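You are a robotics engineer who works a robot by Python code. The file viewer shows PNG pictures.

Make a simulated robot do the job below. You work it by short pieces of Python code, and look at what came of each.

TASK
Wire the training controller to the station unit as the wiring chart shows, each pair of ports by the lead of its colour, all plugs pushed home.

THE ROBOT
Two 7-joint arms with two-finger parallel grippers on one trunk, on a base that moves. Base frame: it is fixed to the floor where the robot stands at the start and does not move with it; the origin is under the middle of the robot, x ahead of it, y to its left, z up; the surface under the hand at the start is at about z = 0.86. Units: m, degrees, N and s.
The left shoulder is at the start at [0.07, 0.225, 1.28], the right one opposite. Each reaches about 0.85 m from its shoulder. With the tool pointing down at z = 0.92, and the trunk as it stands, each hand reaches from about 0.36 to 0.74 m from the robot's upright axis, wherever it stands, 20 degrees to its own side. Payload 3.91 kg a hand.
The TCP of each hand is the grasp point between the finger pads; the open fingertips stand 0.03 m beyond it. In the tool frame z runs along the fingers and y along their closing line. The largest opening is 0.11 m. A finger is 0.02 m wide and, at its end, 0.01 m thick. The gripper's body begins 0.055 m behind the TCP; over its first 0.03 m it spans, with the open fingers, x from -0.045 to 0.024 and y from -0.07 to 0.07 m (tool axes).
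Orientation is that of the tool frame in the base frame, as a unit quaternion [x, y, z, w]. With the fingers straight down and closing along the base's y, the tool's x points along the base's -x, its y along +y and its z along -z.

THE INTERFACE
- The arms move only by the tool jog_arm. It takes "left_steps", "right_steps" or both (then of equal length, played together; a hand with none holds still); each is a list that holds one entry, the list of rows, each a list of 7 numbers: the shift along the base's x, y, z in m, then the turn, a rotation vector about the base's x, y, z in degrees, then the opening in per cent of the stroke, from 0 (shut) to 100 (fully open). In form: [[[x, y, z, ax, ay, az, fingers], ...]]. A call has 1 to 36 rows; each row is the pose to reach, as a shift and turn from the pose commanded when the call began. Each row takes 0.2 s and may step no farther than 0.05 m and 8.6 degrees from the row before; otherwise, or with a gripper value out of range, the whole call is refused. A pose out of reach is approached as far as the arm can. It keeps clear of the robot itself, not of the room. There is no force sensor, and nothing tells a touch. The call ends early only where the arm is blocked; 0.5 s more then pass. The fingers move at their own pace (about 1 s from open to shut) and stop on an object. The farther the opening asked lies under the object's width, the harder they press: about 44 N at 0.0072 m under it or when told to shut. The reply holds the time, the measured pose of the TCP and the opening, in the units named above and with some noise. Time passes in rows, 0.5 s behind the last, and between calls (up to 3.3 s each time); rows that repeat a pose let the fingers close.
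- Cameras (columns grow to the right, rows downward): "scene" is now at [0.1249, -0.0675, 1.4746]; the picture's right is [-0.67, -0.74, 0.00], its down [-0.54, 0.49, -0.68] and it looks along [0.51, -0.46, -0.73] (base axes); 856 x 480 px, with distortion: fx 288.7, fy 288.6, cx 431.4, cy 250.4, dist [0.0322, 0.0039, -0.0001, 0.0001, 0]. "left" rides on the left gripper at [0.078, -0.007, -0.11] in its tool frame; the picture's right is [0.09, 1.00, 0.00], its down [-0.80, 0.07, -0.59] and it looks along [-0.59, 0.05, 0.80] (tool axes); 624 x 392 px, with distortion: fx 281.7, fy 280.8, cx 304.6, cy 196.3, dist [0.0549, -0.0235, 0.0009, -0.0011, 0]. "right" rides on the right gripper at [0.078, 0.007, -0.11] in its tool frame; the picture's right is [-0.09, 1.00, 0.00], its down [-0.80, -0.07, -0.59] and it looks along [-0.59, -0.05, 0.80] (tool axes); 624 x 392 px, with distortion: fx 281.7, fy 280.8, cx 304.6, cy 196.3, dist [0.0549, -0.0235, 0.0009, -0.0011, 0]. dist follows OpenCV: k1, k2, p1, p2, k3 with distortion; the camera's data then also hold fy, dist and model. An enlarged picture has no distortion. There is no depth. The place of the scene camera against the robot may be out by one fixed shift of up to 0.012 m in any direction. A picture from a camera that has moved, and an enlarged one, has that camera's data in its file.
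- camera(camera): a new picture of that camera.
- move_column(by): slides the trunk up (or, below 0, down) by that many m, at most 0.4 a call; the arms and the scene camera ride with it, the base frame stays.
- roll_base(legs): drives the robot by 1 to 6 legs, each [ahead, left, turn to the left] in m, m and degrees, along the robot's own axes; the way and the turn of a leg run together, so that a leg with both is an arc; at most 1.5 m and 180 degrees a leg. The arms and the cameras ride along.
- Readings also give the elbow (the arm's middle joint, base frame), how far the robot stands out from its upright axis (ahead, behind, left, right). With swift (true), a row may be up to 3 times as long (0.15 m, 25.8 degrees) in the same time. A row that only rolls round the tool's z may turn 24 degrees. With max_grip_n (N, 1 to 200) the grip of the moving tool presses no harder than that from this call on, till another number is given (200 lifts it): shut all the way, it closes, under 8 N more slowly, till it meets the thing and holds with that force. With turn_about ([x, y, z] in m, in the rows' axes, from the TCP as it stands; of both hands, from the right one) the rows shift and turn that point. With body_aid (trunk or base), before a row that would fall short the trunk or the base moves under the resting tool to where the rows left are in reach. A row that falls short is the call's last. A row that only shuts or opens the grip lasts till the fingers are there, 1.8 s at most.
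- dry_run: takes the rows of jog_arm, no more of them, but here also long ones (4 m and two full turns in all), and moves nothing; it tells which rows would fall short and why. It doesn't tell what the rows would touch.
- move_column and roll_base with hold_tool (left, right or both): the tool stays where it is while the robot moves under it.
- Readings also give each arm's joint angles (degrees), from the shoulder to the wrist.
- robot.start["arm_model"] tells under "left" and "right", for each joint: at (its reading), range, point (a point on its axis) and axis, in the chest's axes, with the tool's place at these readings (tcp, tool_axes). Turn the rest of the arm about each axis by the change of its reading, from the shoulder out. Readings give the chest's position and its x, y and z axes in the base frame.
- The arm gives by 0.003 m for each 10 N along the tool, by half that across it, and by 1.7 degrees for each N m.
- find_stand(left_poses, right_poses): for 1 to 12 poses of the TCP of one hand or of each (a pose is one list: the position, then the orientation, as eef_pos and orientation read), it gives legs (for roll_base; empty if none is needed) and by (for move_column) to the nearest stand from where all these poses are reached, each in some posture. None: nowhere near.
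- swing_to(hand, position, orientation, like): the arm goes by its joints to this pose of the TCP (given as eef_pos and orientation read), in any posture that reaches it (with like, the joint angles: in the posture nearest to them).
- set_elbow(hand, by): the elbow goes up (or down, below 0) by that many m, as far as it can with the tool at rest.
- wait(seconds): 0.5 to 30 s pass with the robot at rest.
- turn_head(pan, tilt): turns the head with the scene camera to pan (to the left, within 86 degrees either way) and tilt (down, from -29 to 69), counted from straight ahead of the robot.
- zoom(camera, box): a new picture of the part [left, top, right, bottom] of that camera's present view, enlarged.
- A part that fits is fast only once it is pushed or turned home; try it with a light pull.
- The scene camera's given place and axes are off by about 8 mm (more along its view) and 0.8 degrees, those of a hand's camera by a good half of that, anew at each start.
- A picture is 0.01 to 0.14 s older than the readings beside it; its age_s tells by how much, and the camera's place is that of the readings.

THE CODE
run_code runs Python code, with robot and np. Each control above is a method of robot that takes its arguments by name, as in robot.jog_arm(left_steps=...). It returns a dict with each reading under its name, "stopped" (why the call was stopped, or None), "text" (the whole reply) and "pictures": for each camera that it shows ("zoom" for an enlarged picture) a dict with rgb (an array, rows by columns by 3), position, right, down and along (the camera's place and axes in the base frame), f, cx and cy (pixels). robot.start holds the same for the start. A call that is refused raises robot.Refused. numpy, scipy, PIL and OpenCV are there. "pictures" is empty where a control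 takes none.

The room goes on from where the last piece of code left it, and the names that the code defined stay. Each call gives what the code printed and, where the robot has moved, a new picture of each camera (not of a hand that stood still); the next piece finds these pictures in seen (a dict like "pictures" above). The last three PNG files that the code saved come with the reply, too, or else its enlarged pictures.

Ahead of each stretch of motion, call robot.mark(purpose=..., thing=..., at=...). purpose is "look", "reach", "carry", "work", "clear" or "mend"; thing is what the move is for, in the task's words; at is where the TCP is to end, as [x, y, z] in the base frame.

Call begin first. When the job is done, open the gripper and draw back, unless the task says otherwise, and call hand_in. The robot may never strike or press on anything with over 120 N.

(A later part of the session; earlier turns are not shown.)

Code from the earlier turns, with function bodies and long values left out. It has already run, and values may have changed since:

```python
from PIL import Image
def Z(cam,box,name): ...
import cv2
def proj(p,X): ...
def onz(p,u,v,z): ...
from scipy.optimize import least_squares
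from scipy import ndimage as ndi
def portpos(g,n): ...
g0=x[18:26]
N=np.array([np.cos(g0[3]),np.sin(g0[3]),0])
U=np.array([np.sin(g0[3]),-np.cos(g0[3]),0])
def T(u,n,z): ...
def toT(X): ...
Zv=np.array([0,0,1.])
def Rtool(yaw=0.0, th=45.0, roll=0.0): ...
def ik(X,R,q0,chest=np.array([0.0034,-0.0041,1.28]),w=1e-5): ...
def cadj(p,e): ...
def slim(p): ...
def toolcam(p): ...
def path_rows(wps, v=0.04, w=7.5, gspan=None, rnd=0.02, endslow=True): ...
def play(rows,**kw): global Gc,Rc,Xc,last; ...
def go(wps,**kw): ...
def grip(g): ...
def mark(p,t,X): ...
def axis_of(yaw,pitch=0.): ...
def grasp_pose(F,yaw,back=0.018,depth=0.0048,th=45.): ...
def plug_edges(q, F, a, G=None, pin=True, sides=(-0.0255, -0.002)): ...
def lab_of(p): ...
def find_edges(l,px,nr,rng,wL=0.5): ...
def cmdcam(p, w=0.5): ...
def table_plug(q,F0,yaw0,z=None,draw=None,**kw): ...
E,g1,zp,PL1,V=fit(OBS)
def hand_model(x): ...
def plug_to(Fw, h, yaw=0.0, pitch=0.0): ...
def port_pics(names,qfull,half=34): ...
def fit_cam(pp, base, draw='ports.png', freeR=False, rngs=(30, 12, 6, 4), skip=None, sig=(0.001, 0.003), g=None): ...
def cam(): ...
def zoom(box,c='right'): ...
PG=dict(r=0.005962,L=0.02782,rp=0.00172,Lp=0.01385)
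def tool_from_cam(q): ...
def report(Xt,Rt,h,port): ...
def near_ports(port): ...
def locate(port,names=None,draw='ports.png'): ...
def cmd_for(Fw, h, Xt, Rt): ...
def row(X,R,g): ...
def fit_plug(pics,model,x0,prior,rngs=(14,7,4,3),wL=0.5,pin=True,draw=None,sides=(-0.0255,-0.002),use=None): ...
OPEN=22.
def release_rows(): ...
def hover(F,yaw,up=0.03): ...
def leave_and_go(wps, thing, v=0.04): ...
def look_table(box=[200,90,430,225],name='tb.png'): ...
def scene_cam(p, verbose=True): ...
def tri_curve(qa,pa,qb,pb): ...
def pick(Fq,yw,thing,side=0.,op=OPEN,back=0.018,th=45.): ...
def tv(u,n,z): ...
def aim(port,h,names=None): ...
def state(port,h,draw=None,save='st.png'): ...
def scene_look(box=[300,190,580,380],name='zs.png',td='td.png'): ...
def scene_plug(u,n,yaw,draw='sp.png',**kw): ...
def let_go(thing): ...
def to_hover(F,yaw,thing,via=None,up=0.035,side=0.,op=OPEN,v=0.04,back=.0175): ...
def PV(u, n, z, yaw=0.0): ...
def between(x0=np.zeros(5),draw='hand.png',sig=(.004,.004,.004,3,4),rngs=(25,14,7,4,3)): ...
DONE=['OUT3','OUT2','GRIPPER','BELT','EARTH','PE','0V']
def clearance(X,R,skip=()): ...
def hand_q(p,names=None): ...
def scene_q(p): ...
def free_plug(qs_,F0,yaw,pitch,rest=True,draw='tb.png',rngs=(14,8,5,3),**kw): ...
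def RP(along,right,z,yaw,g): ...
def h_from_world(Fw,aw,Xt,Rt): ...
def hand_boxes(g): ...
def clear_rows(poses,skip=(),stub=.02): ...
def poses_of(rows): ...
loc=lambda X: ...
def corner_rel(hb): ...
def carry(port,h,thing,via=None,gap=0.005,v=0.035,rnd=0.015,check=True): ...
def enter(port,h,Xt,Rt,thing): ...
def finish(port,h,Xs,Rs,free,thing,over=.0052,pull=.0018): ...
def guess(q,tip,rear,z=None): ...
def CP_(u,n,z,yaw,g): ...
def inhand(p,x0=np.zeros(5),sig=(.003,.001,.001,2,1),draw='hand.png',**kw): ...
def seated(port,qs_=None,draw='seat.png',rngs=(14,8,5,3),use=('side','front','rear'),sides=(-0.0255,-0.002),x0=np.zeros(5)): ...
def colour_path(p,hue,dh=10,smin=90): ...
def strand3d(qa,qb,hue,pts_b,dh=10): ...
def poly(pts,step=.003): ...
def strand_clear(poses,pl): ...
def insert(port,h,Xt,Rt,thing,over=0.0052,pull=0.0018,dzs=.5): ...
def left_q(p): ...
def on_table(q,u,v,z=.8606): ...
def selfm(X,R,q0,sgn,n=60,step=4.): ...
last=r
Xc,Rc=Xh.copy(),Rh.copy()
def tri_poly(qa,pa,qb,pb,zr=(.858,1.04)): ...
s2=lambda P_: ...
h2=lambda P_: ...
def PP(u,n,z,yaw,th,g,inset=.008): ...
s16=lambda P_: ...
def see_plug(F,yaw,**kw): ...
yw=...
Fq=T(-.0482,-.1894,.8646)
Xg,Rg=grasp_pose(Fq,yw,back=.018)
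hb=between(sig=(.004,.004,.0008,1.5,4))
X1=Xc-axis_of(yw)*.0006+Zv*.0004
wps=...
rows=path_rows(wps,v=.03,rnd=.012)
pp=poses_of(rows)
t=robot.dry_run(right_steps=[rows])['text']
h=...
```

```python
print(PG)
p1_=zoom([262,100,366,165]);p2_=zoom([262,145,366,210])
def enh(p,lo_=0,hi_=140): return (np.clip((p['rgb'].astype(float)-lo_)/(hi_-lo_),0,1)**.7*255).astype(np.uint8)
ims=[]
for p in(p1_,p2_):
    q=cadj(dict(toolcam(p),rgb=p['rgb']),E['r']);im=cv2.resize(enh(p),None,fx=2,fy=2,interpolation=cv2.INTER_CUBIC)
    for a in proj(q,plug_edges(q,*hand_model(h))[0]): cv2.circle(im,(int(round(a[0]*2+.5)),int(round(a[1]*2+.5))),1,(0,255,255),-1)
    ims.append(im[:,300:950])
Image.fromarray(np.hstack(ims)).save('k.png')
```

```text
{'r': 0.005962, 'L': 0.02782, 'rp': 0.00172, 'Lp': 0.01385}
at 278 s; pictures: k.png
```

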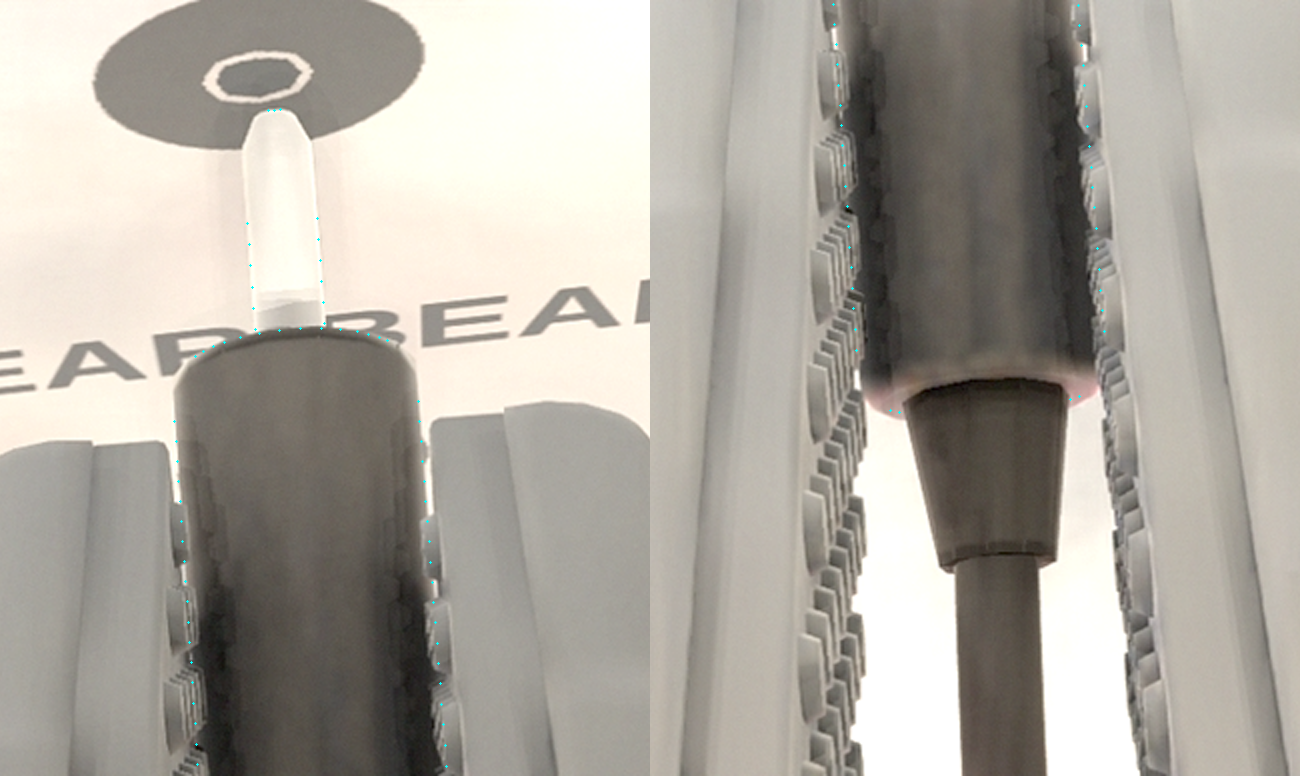

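```python
pl=robot.camera(camera='left')['pictures']['left'];Image.fromarray(cv2.resize(pl['rgb'],None,fx=2,fy=2,interpolation=cv2.INTER_CUBIC)).save('l.png')
print(pl['position'],toT(np.array(pl['position'])),proj(pl,np.array([portpos(g0,n) for n in('STOP','NEAR','FAR','IN1','IN2')])).round())
```

```text
[ 0.4314 -0.1667  1.4293] [-0.268  -0.3535  1.4293] [[ -1. 108.]
 [ 27.  97.]
 [-36. 123.]
 [134. 178.]
 [150. 160.]]
at 278 s; pictures: l.png
```

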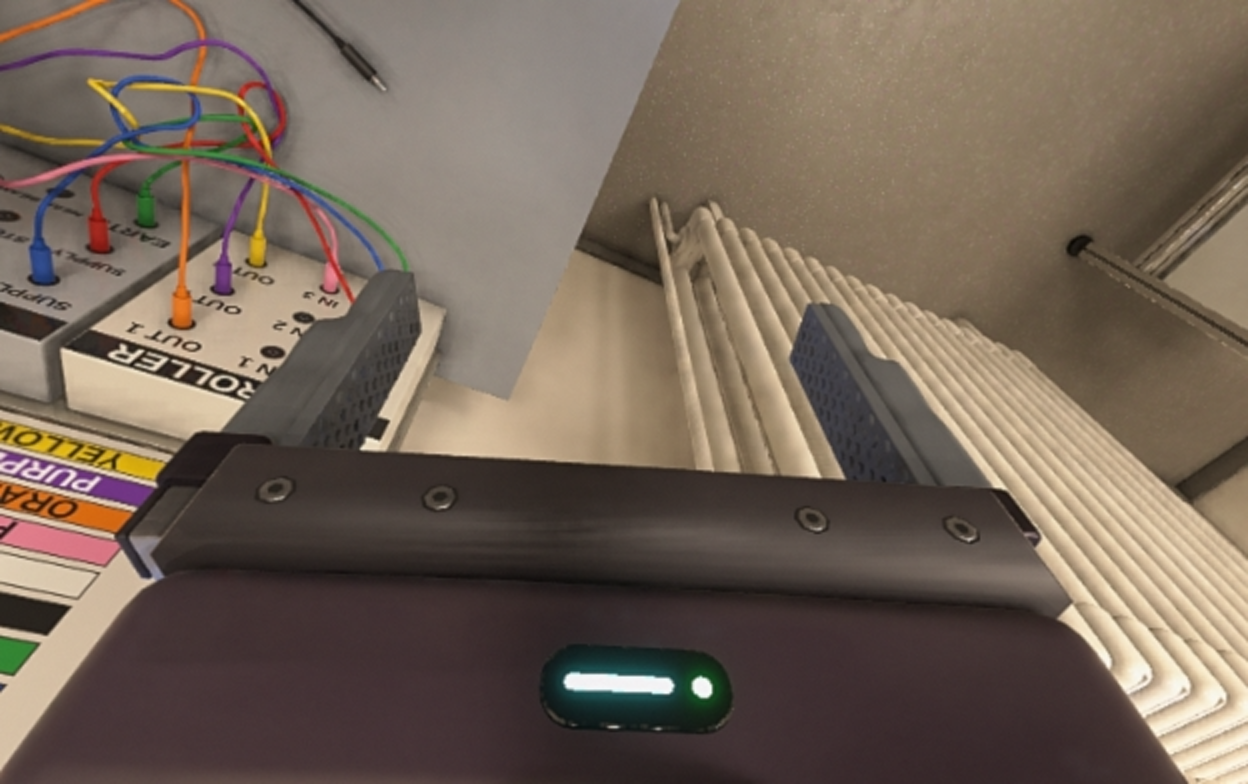

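```python
h0=h.copy()
h=inhand(zoom([230,80,400,196]),np.array([.0025,-.00025,-.0018,-.5,.3]),sig=(.003,.001,.00003,1.5,1.5),rngs=(10,7,4,3),draw=None)
BIAS=-U*.0009
Pt=portpos(g0,'NEAR');Xp,Rp=plug_to(Pt-N*(PG['Lp']+.005),h);Xp=Xp+BIAS
rows=path_rows([(Xp+Zv*.055-N*.002,Rp,0),(Xp+Zv*.004-N*.001,Rp,0)],v=.018,rnd=.004)+[row(Xp+Zv*.001,Rp,0),row(Xp,Rp,0)]
b=clear_rows(poses_of(rows));play(rows)
Xt,Rt,h=aim('NEAR',h)
pl=zoom([0,60,104,125],'left');Image.fromarray(cv2.resize(pl['rgb'],None,fx=2,fy=2,interpolation=cv2.INTER_CUBIC)).save('l.png')
qs=scene_look([400,180,560,300],td=None)
```

```text
in hand: fwd 2.36 right -0.23 up -1.81 mm pitch -0.94 yaw 0.13 med 0.49 inl 79/81 sd [0.0369 0.0279 0.0298 0.4015 0.4006]
clear: SUP--stub 21 (body,row 3), LAMP-stub 21 (body,row 3), panel 26 (L0,row 7), SUP+-stub 27 (body,row 8), BELT-stub 27 (body,row 8)
t 279.5 rows 9 TCP(u,n,z) [ 0.1141 -0.0538  0.9284] off mm [-0.4  0.8  0.9] deg 0.24 w 0.0104 q [68.3, 89.4, -101.0, 96.1, -13.4, -20.6, -74.4]  
ports: EARTH 36 0.22; SUP+ 36 0.25; NEAR 48 0.17; STOP 46 0.24; GRIPPER 36 0.22; dx [ 0.6552  0.1779 -0.6003] [-0.091   0.0134  0.1317] R 9.076475817216476
in hand: fwd 2.65 right -0.44 up -1.84 mm pitch 1.38 yaw -1.13 med 0.27 inl 64/81 sd [0.0673 0.0232 0.1164 0.5339 0.2896]
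tip-port (u,n,z) [ 0.43 -5.41  1.01] face-port [  0.08 -19.24   0.47] yaw -1.44 pitch 2.22
true-cmd [ 1.0955 -0.6531  0.5562] [ 0.0632  0.0745 -0.1789]
at 280 s; pictures: scene, right, hand.png, l.png, zs.png
```

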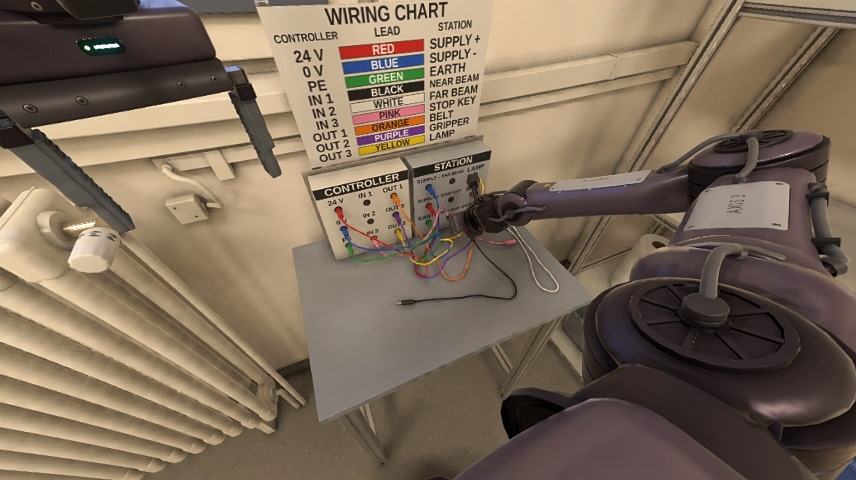

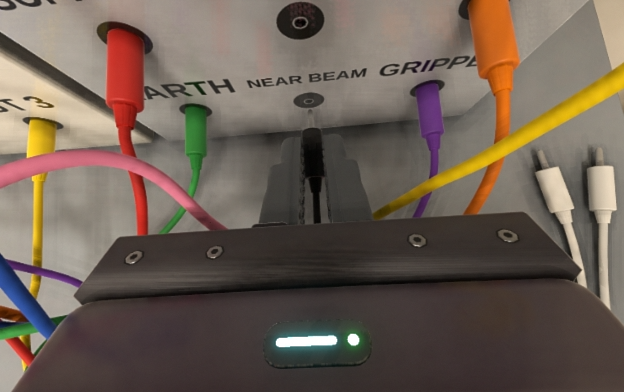

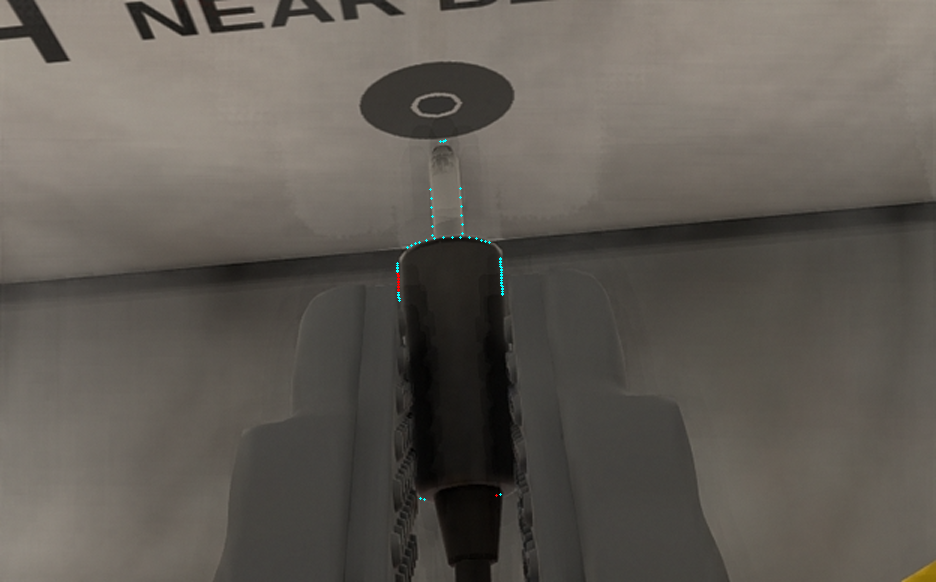

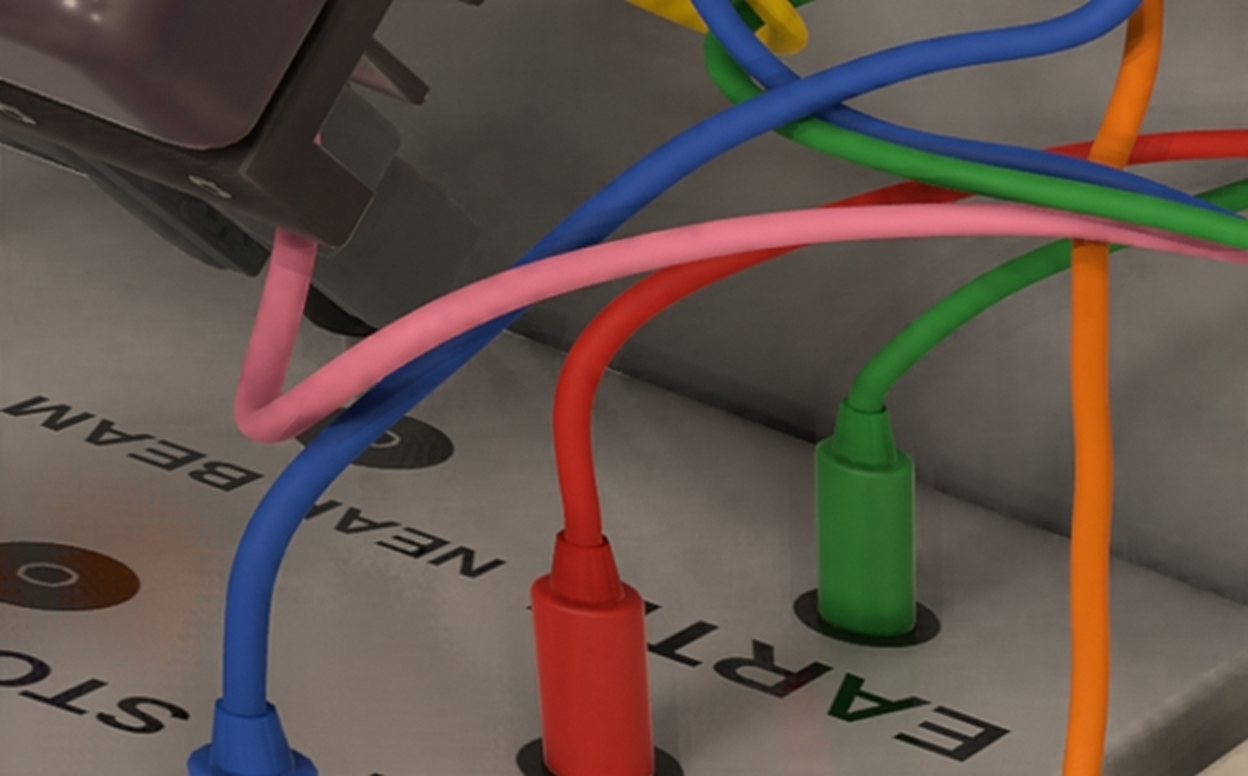

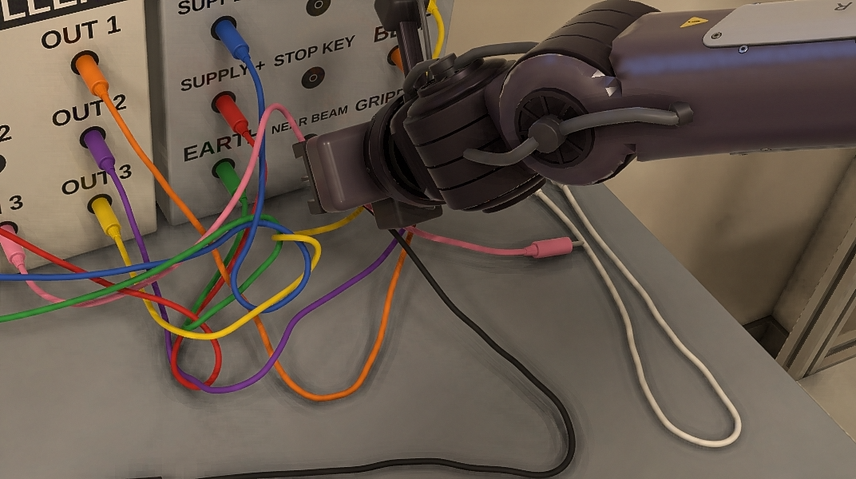

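```python
def fix_on_ports(p,pts,R_=.00907,draw=None):
    names=list(pts);P_=np.array([portpos(g0,n) for n in names]);px=np.array([pts[n] for n in names],float)
    pri=lambda e:np.r_[e[:3]/.005,e[3:]/.01]
    e=least_squares(lambda e:np.r_[((proj(cadj(p,e),P_)-px)/1.).ravel(),pri(e)],np.zeros(6),x_scale=1e-3).x
    l=lab_of(p);an=np.linspace(0,2*np.pi,48,endpoint=False)
    C=np.concatenate([c+R_*(np.outer(np.cos(an),U)+np.outer(np.sin(an),Zv)) for c in P_]);Tn=np.tile(-np.outer(np.sin(an),U)+np.outer(np.cos(an),Zv),(len(P_),1))
    for rng in(3,2):
        q=cadj(p,e);a=proj(q,C);t=proj(q,C+Tn*1e-4)-a;t/=np.linalg.norm(t,axis=1)[:,None];nr=np.stack([-t[:,1],t[:,0]],1)
        H_,W_=p['rgb'].shape[:2];ok=(a[:,0]>5)&(a[:,0]<W_-5)&(a[:,1]>5)&(a[:,1]<H_-5)
        ed,s=find_edges(l,a[ok],nr[ok],rng,1.);g=ndi.gaussian_filter(p['rgb'].astype(float),.7)
        out=ed+nr[ok]*0;ins=[ndi.map_coordinates(g[...,k],(ed+nr[ok]*sg*2.5).T[::-1],order=1) for sg in(1,-1) for k in range(3)];A_=np.array(ins[:3]);B_=np.array(ins[3:])
        grey=(np.ptp(A_,axis=0)<28)&(np.ptp(B_,axis=0)<45)|(np.ptp(B_,axis=0)<28)&(np.ptp(A_,axis=0)<45);w=(s>1)&grey
        s_=least_squares(lambda e:np.r_[((proj(cadj(p,e),C[ok])-ed)*nr[ok]).sum(1)[w]/.4,pri(e)],e,x_scale=1e-3,loss='cauchy');e=s_.x
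    print('ports fit n',w.sum(),'med',np.median(np.abs(s_.fun[:-6]))*.4);q=cadj(p,e);q['_C']=C;return q
ql=fix_on_ports(pl,dict(NEAR=(188.7,220),STOP=(22.3,286.7),EARTH=(433,308)))
ims=[]
for up_ in(-.003,-.0018,-.0003):
    hh=inhand(zoom([230,80,400,196]),np.array([.0025+(-.0018-up_)*.2,-.0003,up_,0,0]),sig=(.003,.001,.00002,.3,1.),rngs=(6,4,3),draw=None)
    Ft,at,_=hand_model(hh);Fw=Xt+Rt@Ft;aw=Rt@at
    im=cv2.resize(enh(pl,0,120)[120:250,120:250],None,fx=4,fy=4,interpolation=cv2.INTER_CUBIC)
    for a in np.r_[proj(ql,plug_edges(ql,Fw,aw,PG)[0]),proj(ql,ql['_C'])]: cv2.circle(im,(int(round((a[0]-120)*4+1.5)),int(round((a[1]-120)*4+1.5))),1,(0,255,255),-1)
    ims.append(im)
Image.fromarray(np.hstack(ims)).save('k.png')
```

```text
ports fit n 98 med 0.03962138016267891
in hand: fwd 2.91 right -0.43 up -3.00 mm pitch -0.14 yaw -0.76 med 0.25 inl 80/81 sd [0.038  0.0233 0.02   0.252  0.2862]
in hand: fwd 2.42 right -0.44 up -1.80 mm pitch -0.19 yaw -1.00 med 0.32 inl 71/81 sd [0.0433 0.0238 0.02   0.2676 0.2911]
in hand: fwd 1.93 right -0.46 up -0.30 mm pitch 0.16 yaw -1.61 med 0.40 inl 67/81 sd [0.0491 0.0229 0.02   0.2876 0.2862]
at 280 s; pictures: k.png
```

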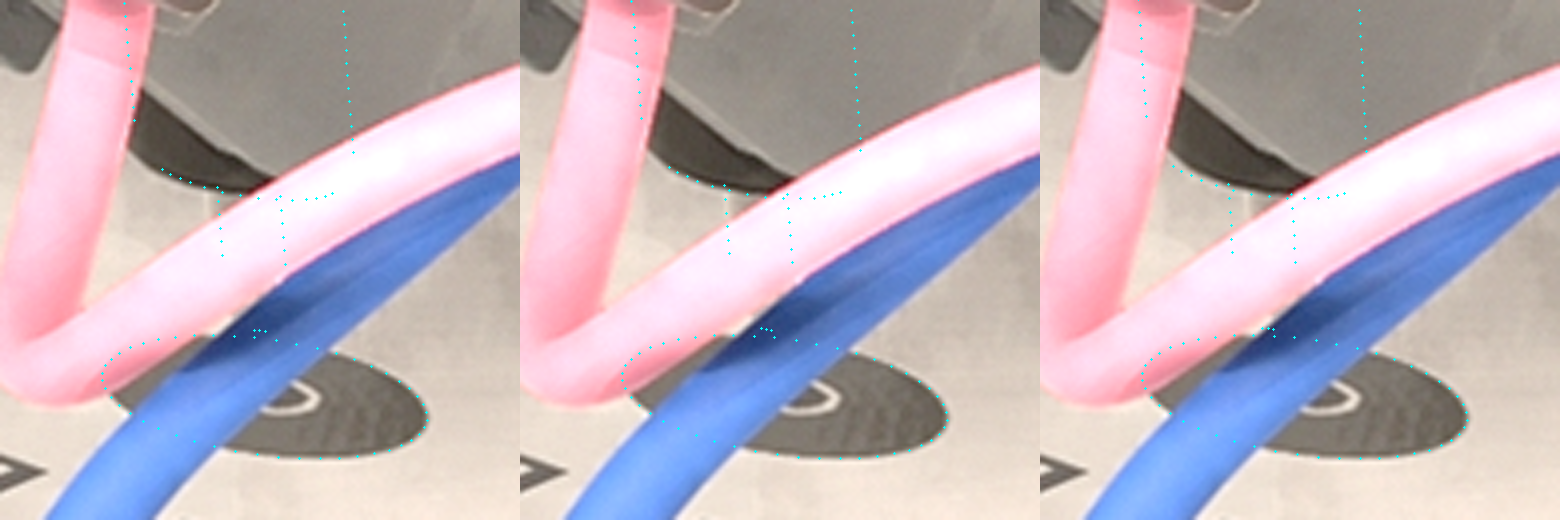

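```python
h=np.array([.00242,-.00040,-.00183,-.3,-.6]);report(Xt,Rt,h,'NEAR')
ok=insert('NEAR',h,Xt,Rt,'black lead');print(ok,DONE)
qs=scene_look([400,180,560,300])
```

```text
tip-port (u,n,z) [ 0.34 -5.63  0.61] face-port [  0.12 -19.48   0.48] yaw -0.91 pitch 0.55
t 281.4 rows 8 TCP(u,n,z) [ 0.1154 -0.0346  0.9287] off mm [ 0.5 -4.9  1.9] deg 0.51 w 0.0104 q [68.9, 85.8, -99.6, 90.6, -16.4, -17.6, -74.7]  
ports: EARTH 36 0.19; SUP+ 36 0.28; NEAR 34 0.17; STOP 46 0.24; GRIPPER 37 0.23; BELT 33 0.52; dx [ 0.3875  2.3906 -1.4567] [-0.2242  0.1134  0.0146] R 9.085138637011324
in hand: fwd 3.89 right -0.03 up -1.87 mm pitch -0.24 yaw -0.88 med 0.47 inl 61/81 sd [0.0577 0.035  0.0966 0.2965 0.5088]
tip-port (u,n,z) [ 0.2  15.41 -0.15] face-port [ 0.17  1.56 -0.07] yaw -0.15 pitch -0.34
true-cmd [ 0.9095 -5.582   1.3743]
PUSH gap -1.56 mm, deflection 4.93 mm
t 282.3 rows 2 TCP(u,n,z) [ 0.1154 -0.0348  0.9284] off mm [0.5 1.8 0.7] deg 0.19 w 0.0104 q [68.6, 86.6, -99.6, 91.7, -15.5, -18.1, -74.8]  
ports: EARTH 36 0.18; SUP+ 35 0.26; NEAR 33 0.14; STOP 46 0.26; GRIPPER 36 0.21; BELT 35 0.35; dx [-0.0314 -1.3846 -0.3879] [-0.0384  0.091   0.086 ] R 9.085228404329458
in hand: fwd 3.94 right -0.02 up -1.86 mm pitch -0.25 yaw -0.77 med 0.47 inl 59/81 sd [0.0576 0.0354 0.0966 0.2964 0.5111]
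tip-port (u,n,z) [ 0.19 15.47 -0.08] face-port [ 0.17  1.62 -0.09] yaw -0.09 pitch 0.02
true-cmd [0.8844 1.2593 0.2096]
PULL gap -1.62 mm, deflection 1.91 mm
True ['OUT3', 'OUT2', 'GRIPPER', 'BELT', 'EARTH', 'PE', '0V', '24V', 'SUP+', 'OUT1', 'LAMP', 'SUP-', 'IN3', 'NEAR']
at 282 s; pictures: scene, right, st1.png, zs.png, td.png
```

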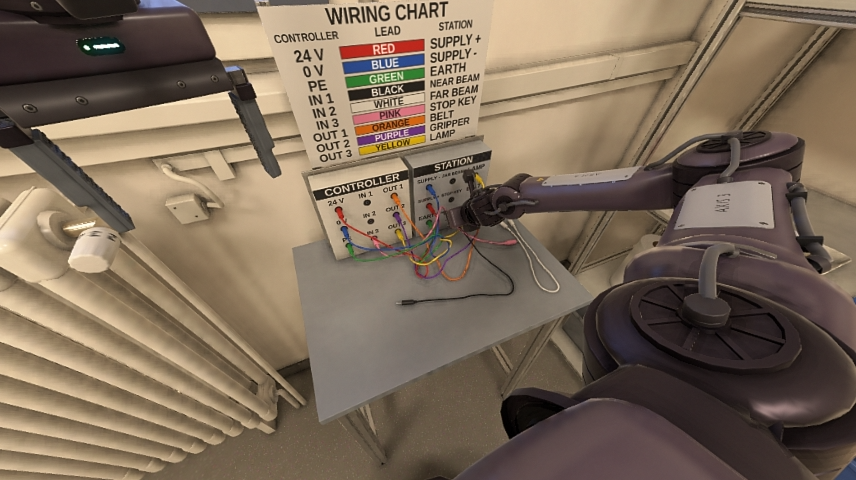

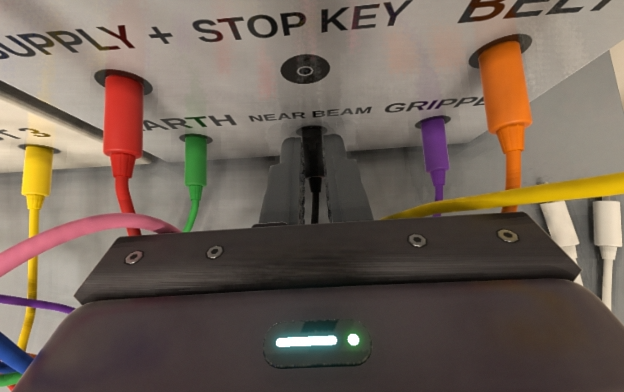

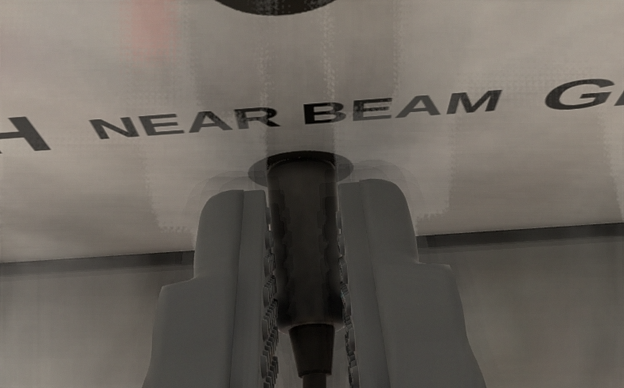

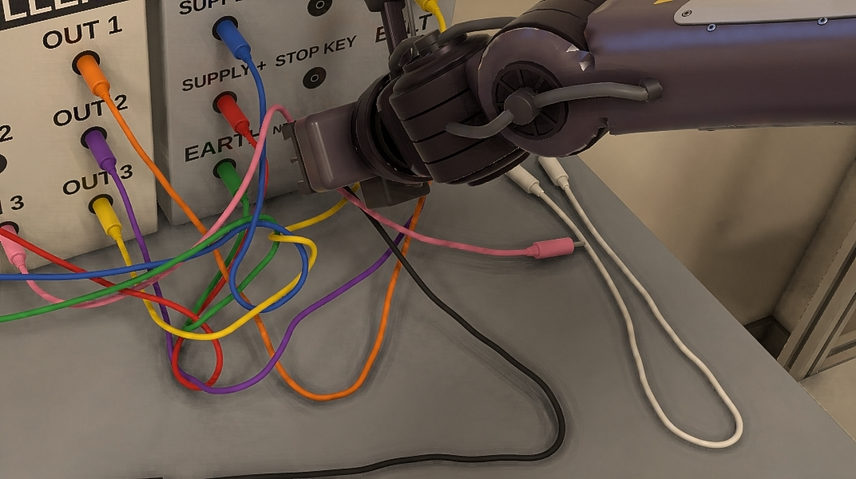

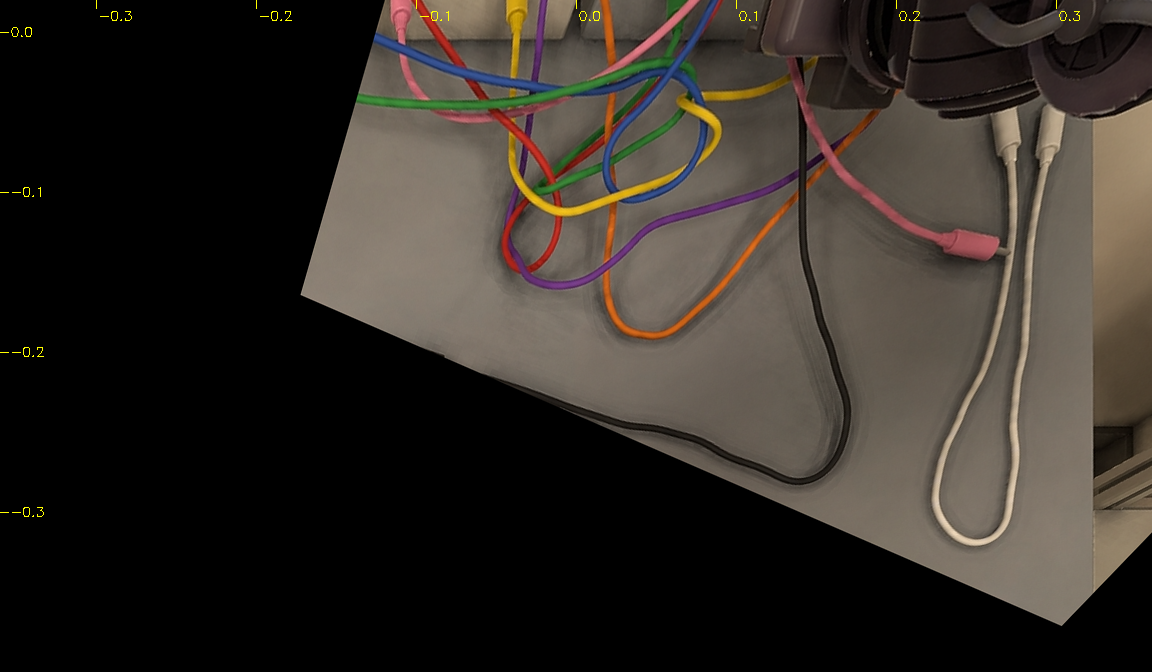

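```python
Fp,yp=scene_plug(.262,-.136,-105)
Xg,Rg=grasp_pose(Fp-axis_of(yp)*.019,-92,back=0,th=3);print(toT(Xg))
wps=[(Xc-N*.028+Zv*.028,Rc,OPEN),(T(.118,-.105,1.0),Rtool(-3,44),OPEN),(T(.16,-.175,1.0),Rtool(-25,30),OPEN),(T(.235,-.165,.975),Rtool(-72,10),24),(Xg+Zv*.035,Rg,24)]
rows=path_rows(wps,v=.028,w=7.,rnd=.01);pp=poses_of(rows);print(len(rows),[(k,strand_clear(pp[5:]+[(Xg,Rg,24)],globals()[k])) for k in('ORA','YEL','BLUE','GRN')]);b=clear_rows(pp[3:]+[(Xg,Rg,24)])
t=robot.dry_run(right_steps=[rows])['text'];print(t[:400])
qn=np.array(last['right_joint angles']);ch=np.array(last['chest position']);q_=qn
for p_ in pp[::4]+[pp[-1]]:
    q_,err,el=ik(p_[0],p_[1],q_,ch);print(q_.round(),toT(el).round(2),round(err,4))
```

```text
scene plug [ 0.2605 -0.1363  0.865 ] -101.6 0.03432769993411775 64 66
[ 0.2498 -0.1328  0.8913]
24 [('ORA', '23.5 mm (body row 19 at 471 mm)'), ('YEL', '11.5 mm (R0 row 0 at 72 mm)'), ('BLUE', '47.3 mm (body row 0 at 285 mm)'), ('GRN', '71.1 mm (body row 0 at 261 mm)')]
clear: LAMP-stub 15 (body,row 18), BELT-stub 18 (body,row 21), LAMP 28 (body,row 20), BELT 29 (body,row 21), SUP+-stub 40 (L1,row 0)
every row is in reach
[  68.   88. -100.   93.  -16.  -18.  -75.] [ 0.23 -0.45  1.27] 0.0
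[ 72. 100. -95. 109. -26. -23. -71.] [ 0.25 -0.51  1.29] 0.0
[ 74. 105. -89. 114. -52. -26. -47.] [ 0.25 -0.53  1.3 ] 0.0
[ 76. 100. -87. 104. -68. -20. -26.] [ 0.25 -0.51  1.29] 0.0
[ 77.  92. -86.  87. -77. -12. -12.] [ 0.23 -0.47  1.28] 0.0
[ 74.  82. -87.  65. -77.  -2.  -2.] [ 0.21 -0.43  1.27] 0.0
[ 72.  78. -87.  56. -76.   2.   0.] [ 0.2  -0.41  1.26] 0.0
at 282 s; pictures: scene, 1088_zoom.png, 1089_zoom.png
```

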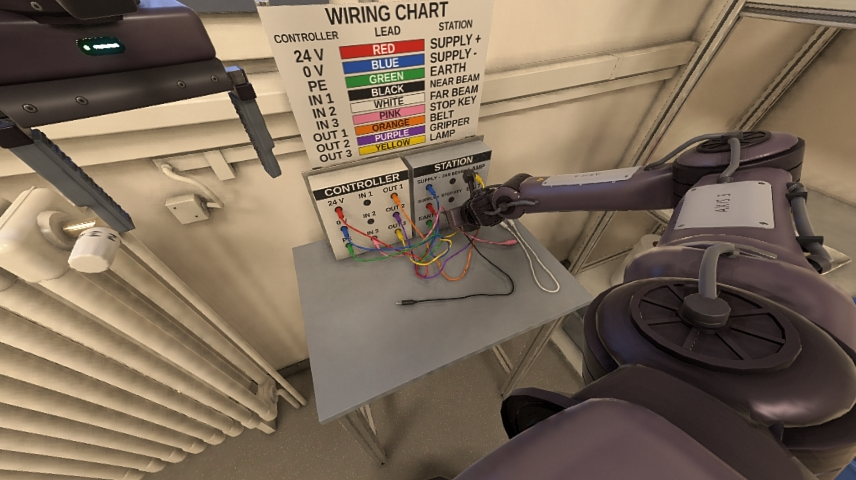

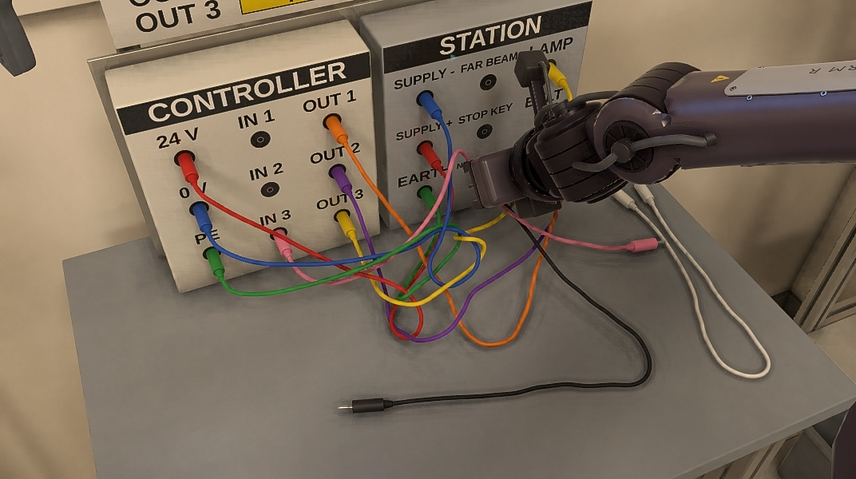

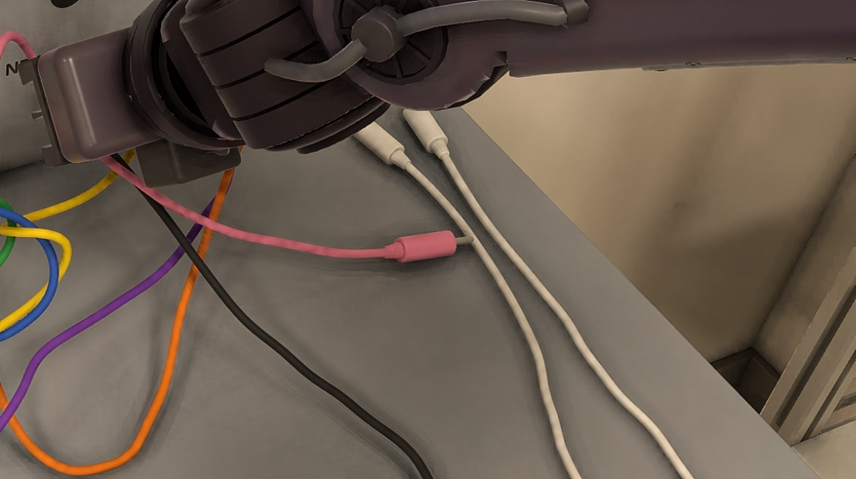

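```python
let_go('black lead')
wps[0]=(Xc-N*.028+Zv*.028,Rc,OPEN)
rows=path_rows(wps,v=.028,w=7.,rnd=.01)
mark('mend','pink lead, loose plug dragged beside the white lead',Xg)
play(rows)
qs=scene_look([400,180,560,300],td=None)
Image.fromarray(cv2.resize(cam()['rgb'],None,fx=2,fy=2,interpolation=cv2.INTER_CUBIC)).save('r.png')
```

```text
t 283.2 rows 1 TCP(u,n,z) [ 0.1134 -0.037   0.928 ] off mm [-1.5 -1.3  0.3] deg 0.16 w 0.0247 q [68.5, 86.6, -99.6, 91.9, -15.4, -18.3, -74.8]  
t 288.2 rows 24 TCP(u,n,z) [ 0.2496 -0.1321  0.9269] off mm [-0.2  0.7  0.6] deg 0.28 w 0.0265 q [74.3, 78.5, -89.2, 57.7, -75.8, 2.3, 1.1]
at 288 s; pictures: scene, right, zs.png, r.png
```

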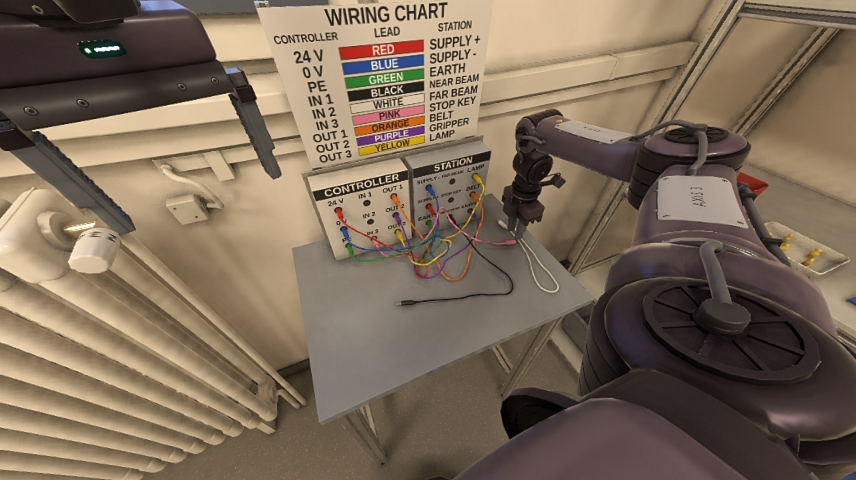

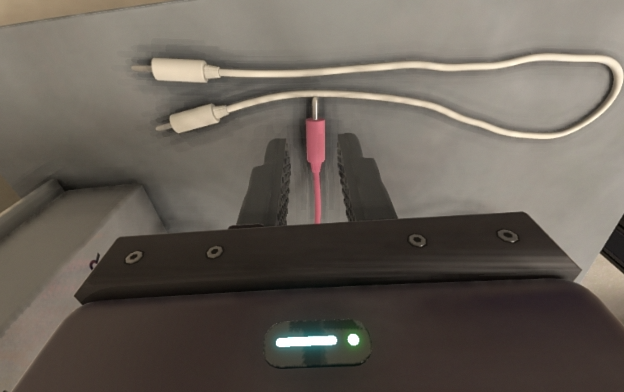

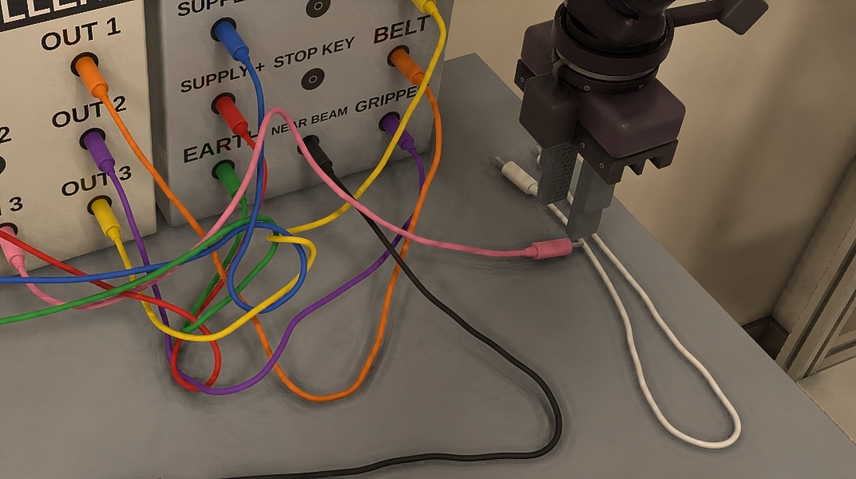

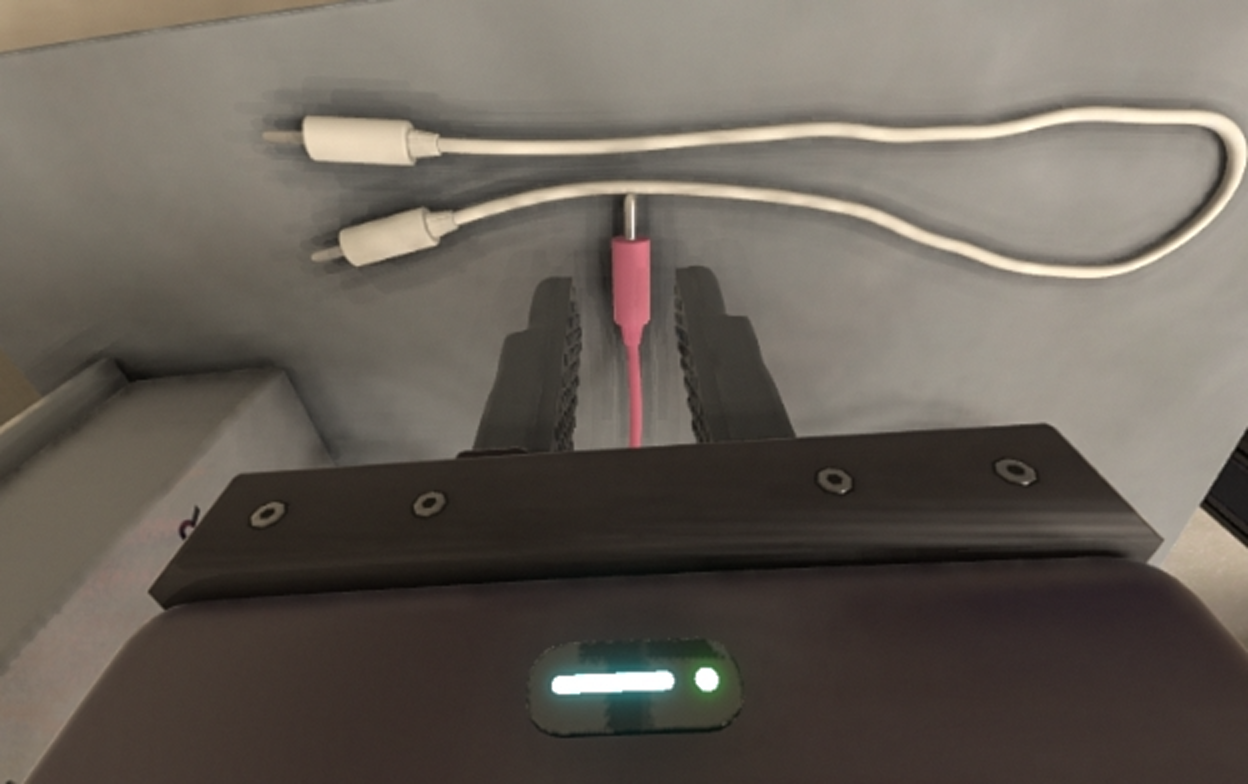

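```python
q1=cmdcam(zoom([240,80,400,180]));q2=scene_q(zoom([470,215,560,270],'scene'))
F0_,y0_=guess(q1,*proj(q1,np.array([onz(cmdcam(cam()),315,97,.8646),onz(cmdcam(cam()),316,163,.8646)])));print(toT(F0_),y0_)
r_=free_plug([q1,q2],F0_,y0_,0.)
Fq,yw=see_plug(F0_,y0_)
pA=Z('scene',[425,190,500,240],'za.png')
```

```text
[ 0.2593 -0.1359  0.865 ] -95.02794153843274
plug [ 0.2594 -0.1359  0.8645] yaw -95.3 pitch -7.0 med 0.13 inl 132/156 [0.0267 0.0375 0.0711 0.0884 0.2762]
plug [ 0.2596 -0.1358  0.8669] -95.19 med 0.13 inl 74/75
at 288 s; pictures: tb.png, za.png
```

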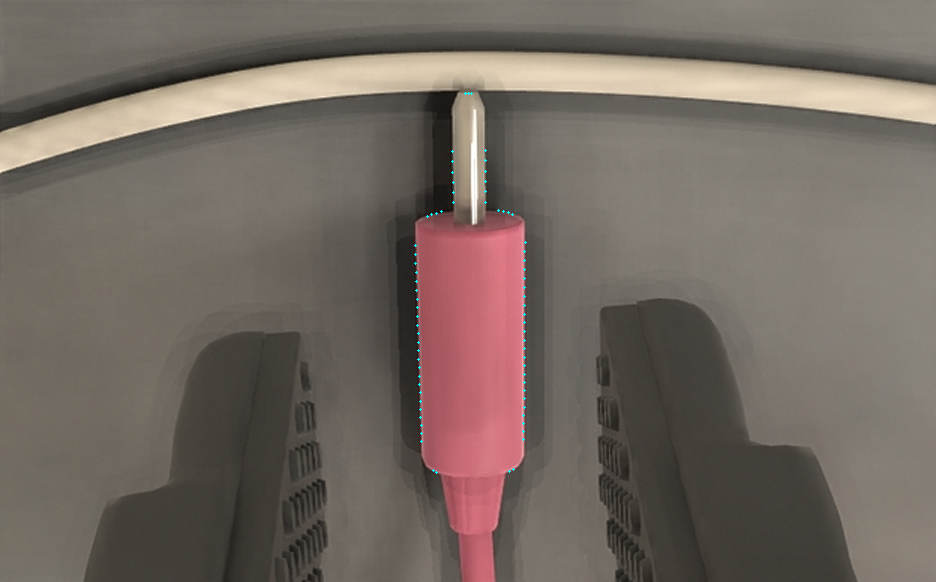

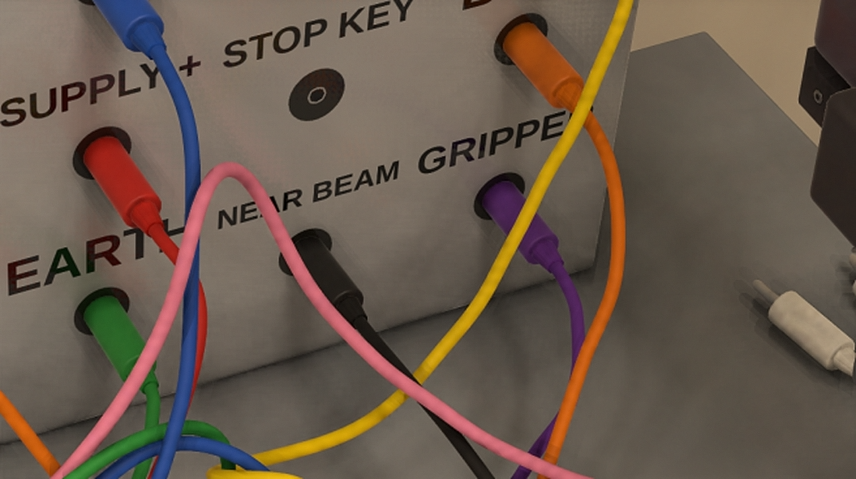

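```python
Fq=T(.2594,-.1359,.8645);yw=-95.3;c_=Fq-axis_of(yw,-7)*.0195
Xg,Rg=grasp_pose(c_,yw,back=0,th=3)
rows=path_rows([(Xg+Zv*.014,Rg,22),(Xg,Rg,22)],v=.018,rnd=.003)
play(rows+[rows[-1][:6]+[0.]])
p=Z('right',[230,80,400,196],'zr.png')
def CT(u,n,dz,yaw,th,g): X,R=grasp_pose(T(u,n,.8646+dz),yaw,back=0,th=th);return X,R,g
wps=[CT(.232,-.139,.014,-92,4,0),CT(.21,-.17,.018,-68,7,0),CT(.207,-.20,.010,-42,10,0),CT(.207,-.20,.0003,-40,10,0)]
rows=path_rows(wps,v=.018,w=7.,rnd=.005);pp=poses_of(rows);print(len(rows),[(k,strand_clear(pp,globals()[k])) for k in('ORA','YEL')]);b=clear_rows(pp)
t=robot.dry_run(right_steps=[rows])['text'];print(t[:300])
if 'every row' in t and last['right_grip_width']>.009:
    mark('mend','pink lead, loose plug into the open',wps[-1][0])
    play(rows);qs=scene_look([400,180,560,300],td=None)
```

```text
t 289.9 rows 5 TCP(u,n,z) [ 0.2476 -0.135   0.8936] off mm [-0.4 -0.1  0.5] deg 0.43 w 0.0102 q [69.4, 76.1, -89.8, 55.2, -71.0, 4.3, 4.9]  
12 [('ORA', '11.1 mm (body row 2 at 447 mm)'), ('YEL', '13.2 mm (body row 1 at 27 mm)')]
clear: LAMP-stub 12 (body,row 1), BELT-stub 13 (body,row 1), LAMP 28 (body,row 0), BELT 29 (body,row 0), GRIPPER-stub 49 (body,row 0)
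every row is in reach
t 292.7 rows 12 TCP(u,n,z) [ 0.2092 -0.1967  0.892 ] off mm [-0.4  0.2  0.1] deg 0.35 w 0.0098 q [64.8, 94.2, -91.5, 91.0, -57.8, -6.8, -33.9]
at 293 s; pictures: scene, right, zr.png, zs.png
```

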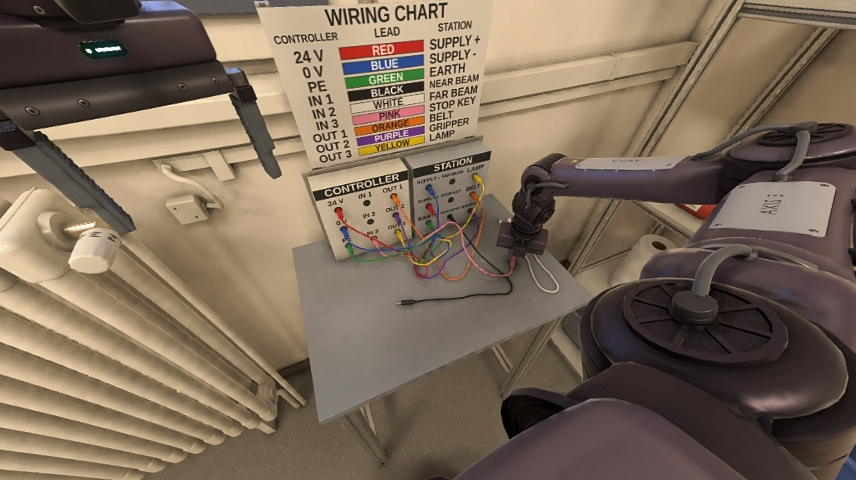

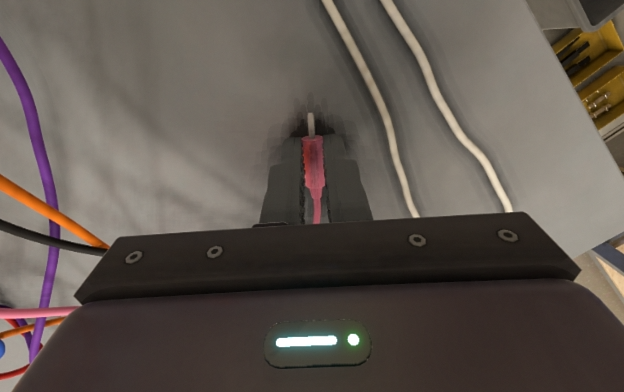

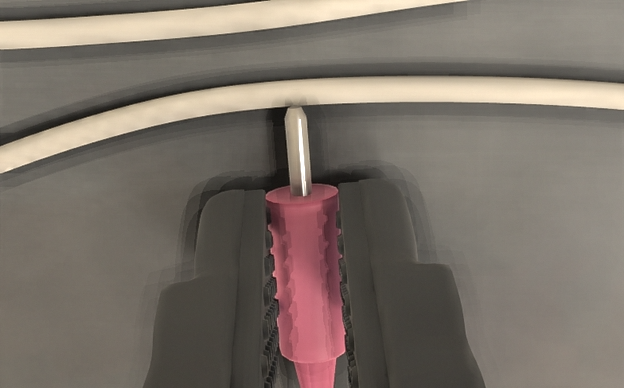

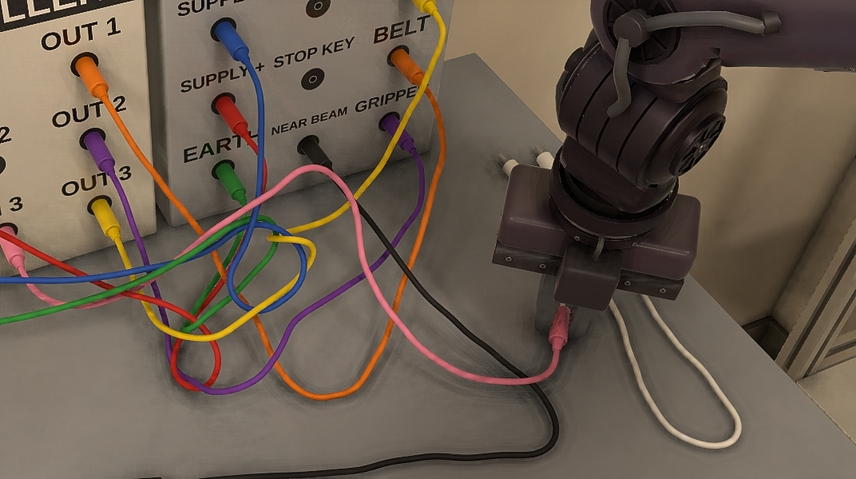

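```python
play([row(Xc,Rc,13.5)])
wps=[CT(.207,-.20,.0006,-40,th_,13.5) for th_ in(19,28,37)]+[CT(.207,-.20,.0002,-40,45,13.5)]
rows=path_rows(wps,v=.02,w=6.5,rnd=.0005);print(len(rows));play(rows)
hb=between(np.array([.001,0,0,0,0.]),sig=(.004,.004,.001,4,8));corner_rel(hb)
qs=scene_look([400,180,560,300],td=None)
```

```text
t 297.8 rows 1 TCP(u,n,z) [ 0.2093 -0.1973  0.8917] off mm [-0.3 -0.4 -0.2] deg 0.3 w 0.015 q [64.7, 94.6, -91.6, 91.6, -57.2, -7.3, -33.7]  
8
t 300.1 rows 8 TCP(u,n,z) [ 0.1977 -0.2123  0.8888] off mm [ 0.2 -0.9  0.4] deg 0.24 w 0.015 q [53.3, 99.3, -100.9, 112.7, -17.9, -51.0, -36.9]  
between: fwd -1.96 right 3.90 up -0.20 mm pitch -0.15 yaw -14.23 med 0.13 inl 79/81
low corner along -16.5 up -4.8
front corner along -3.4 up 8.8
at 300 s; pictures: scene, right, hand.png, zs.png
```

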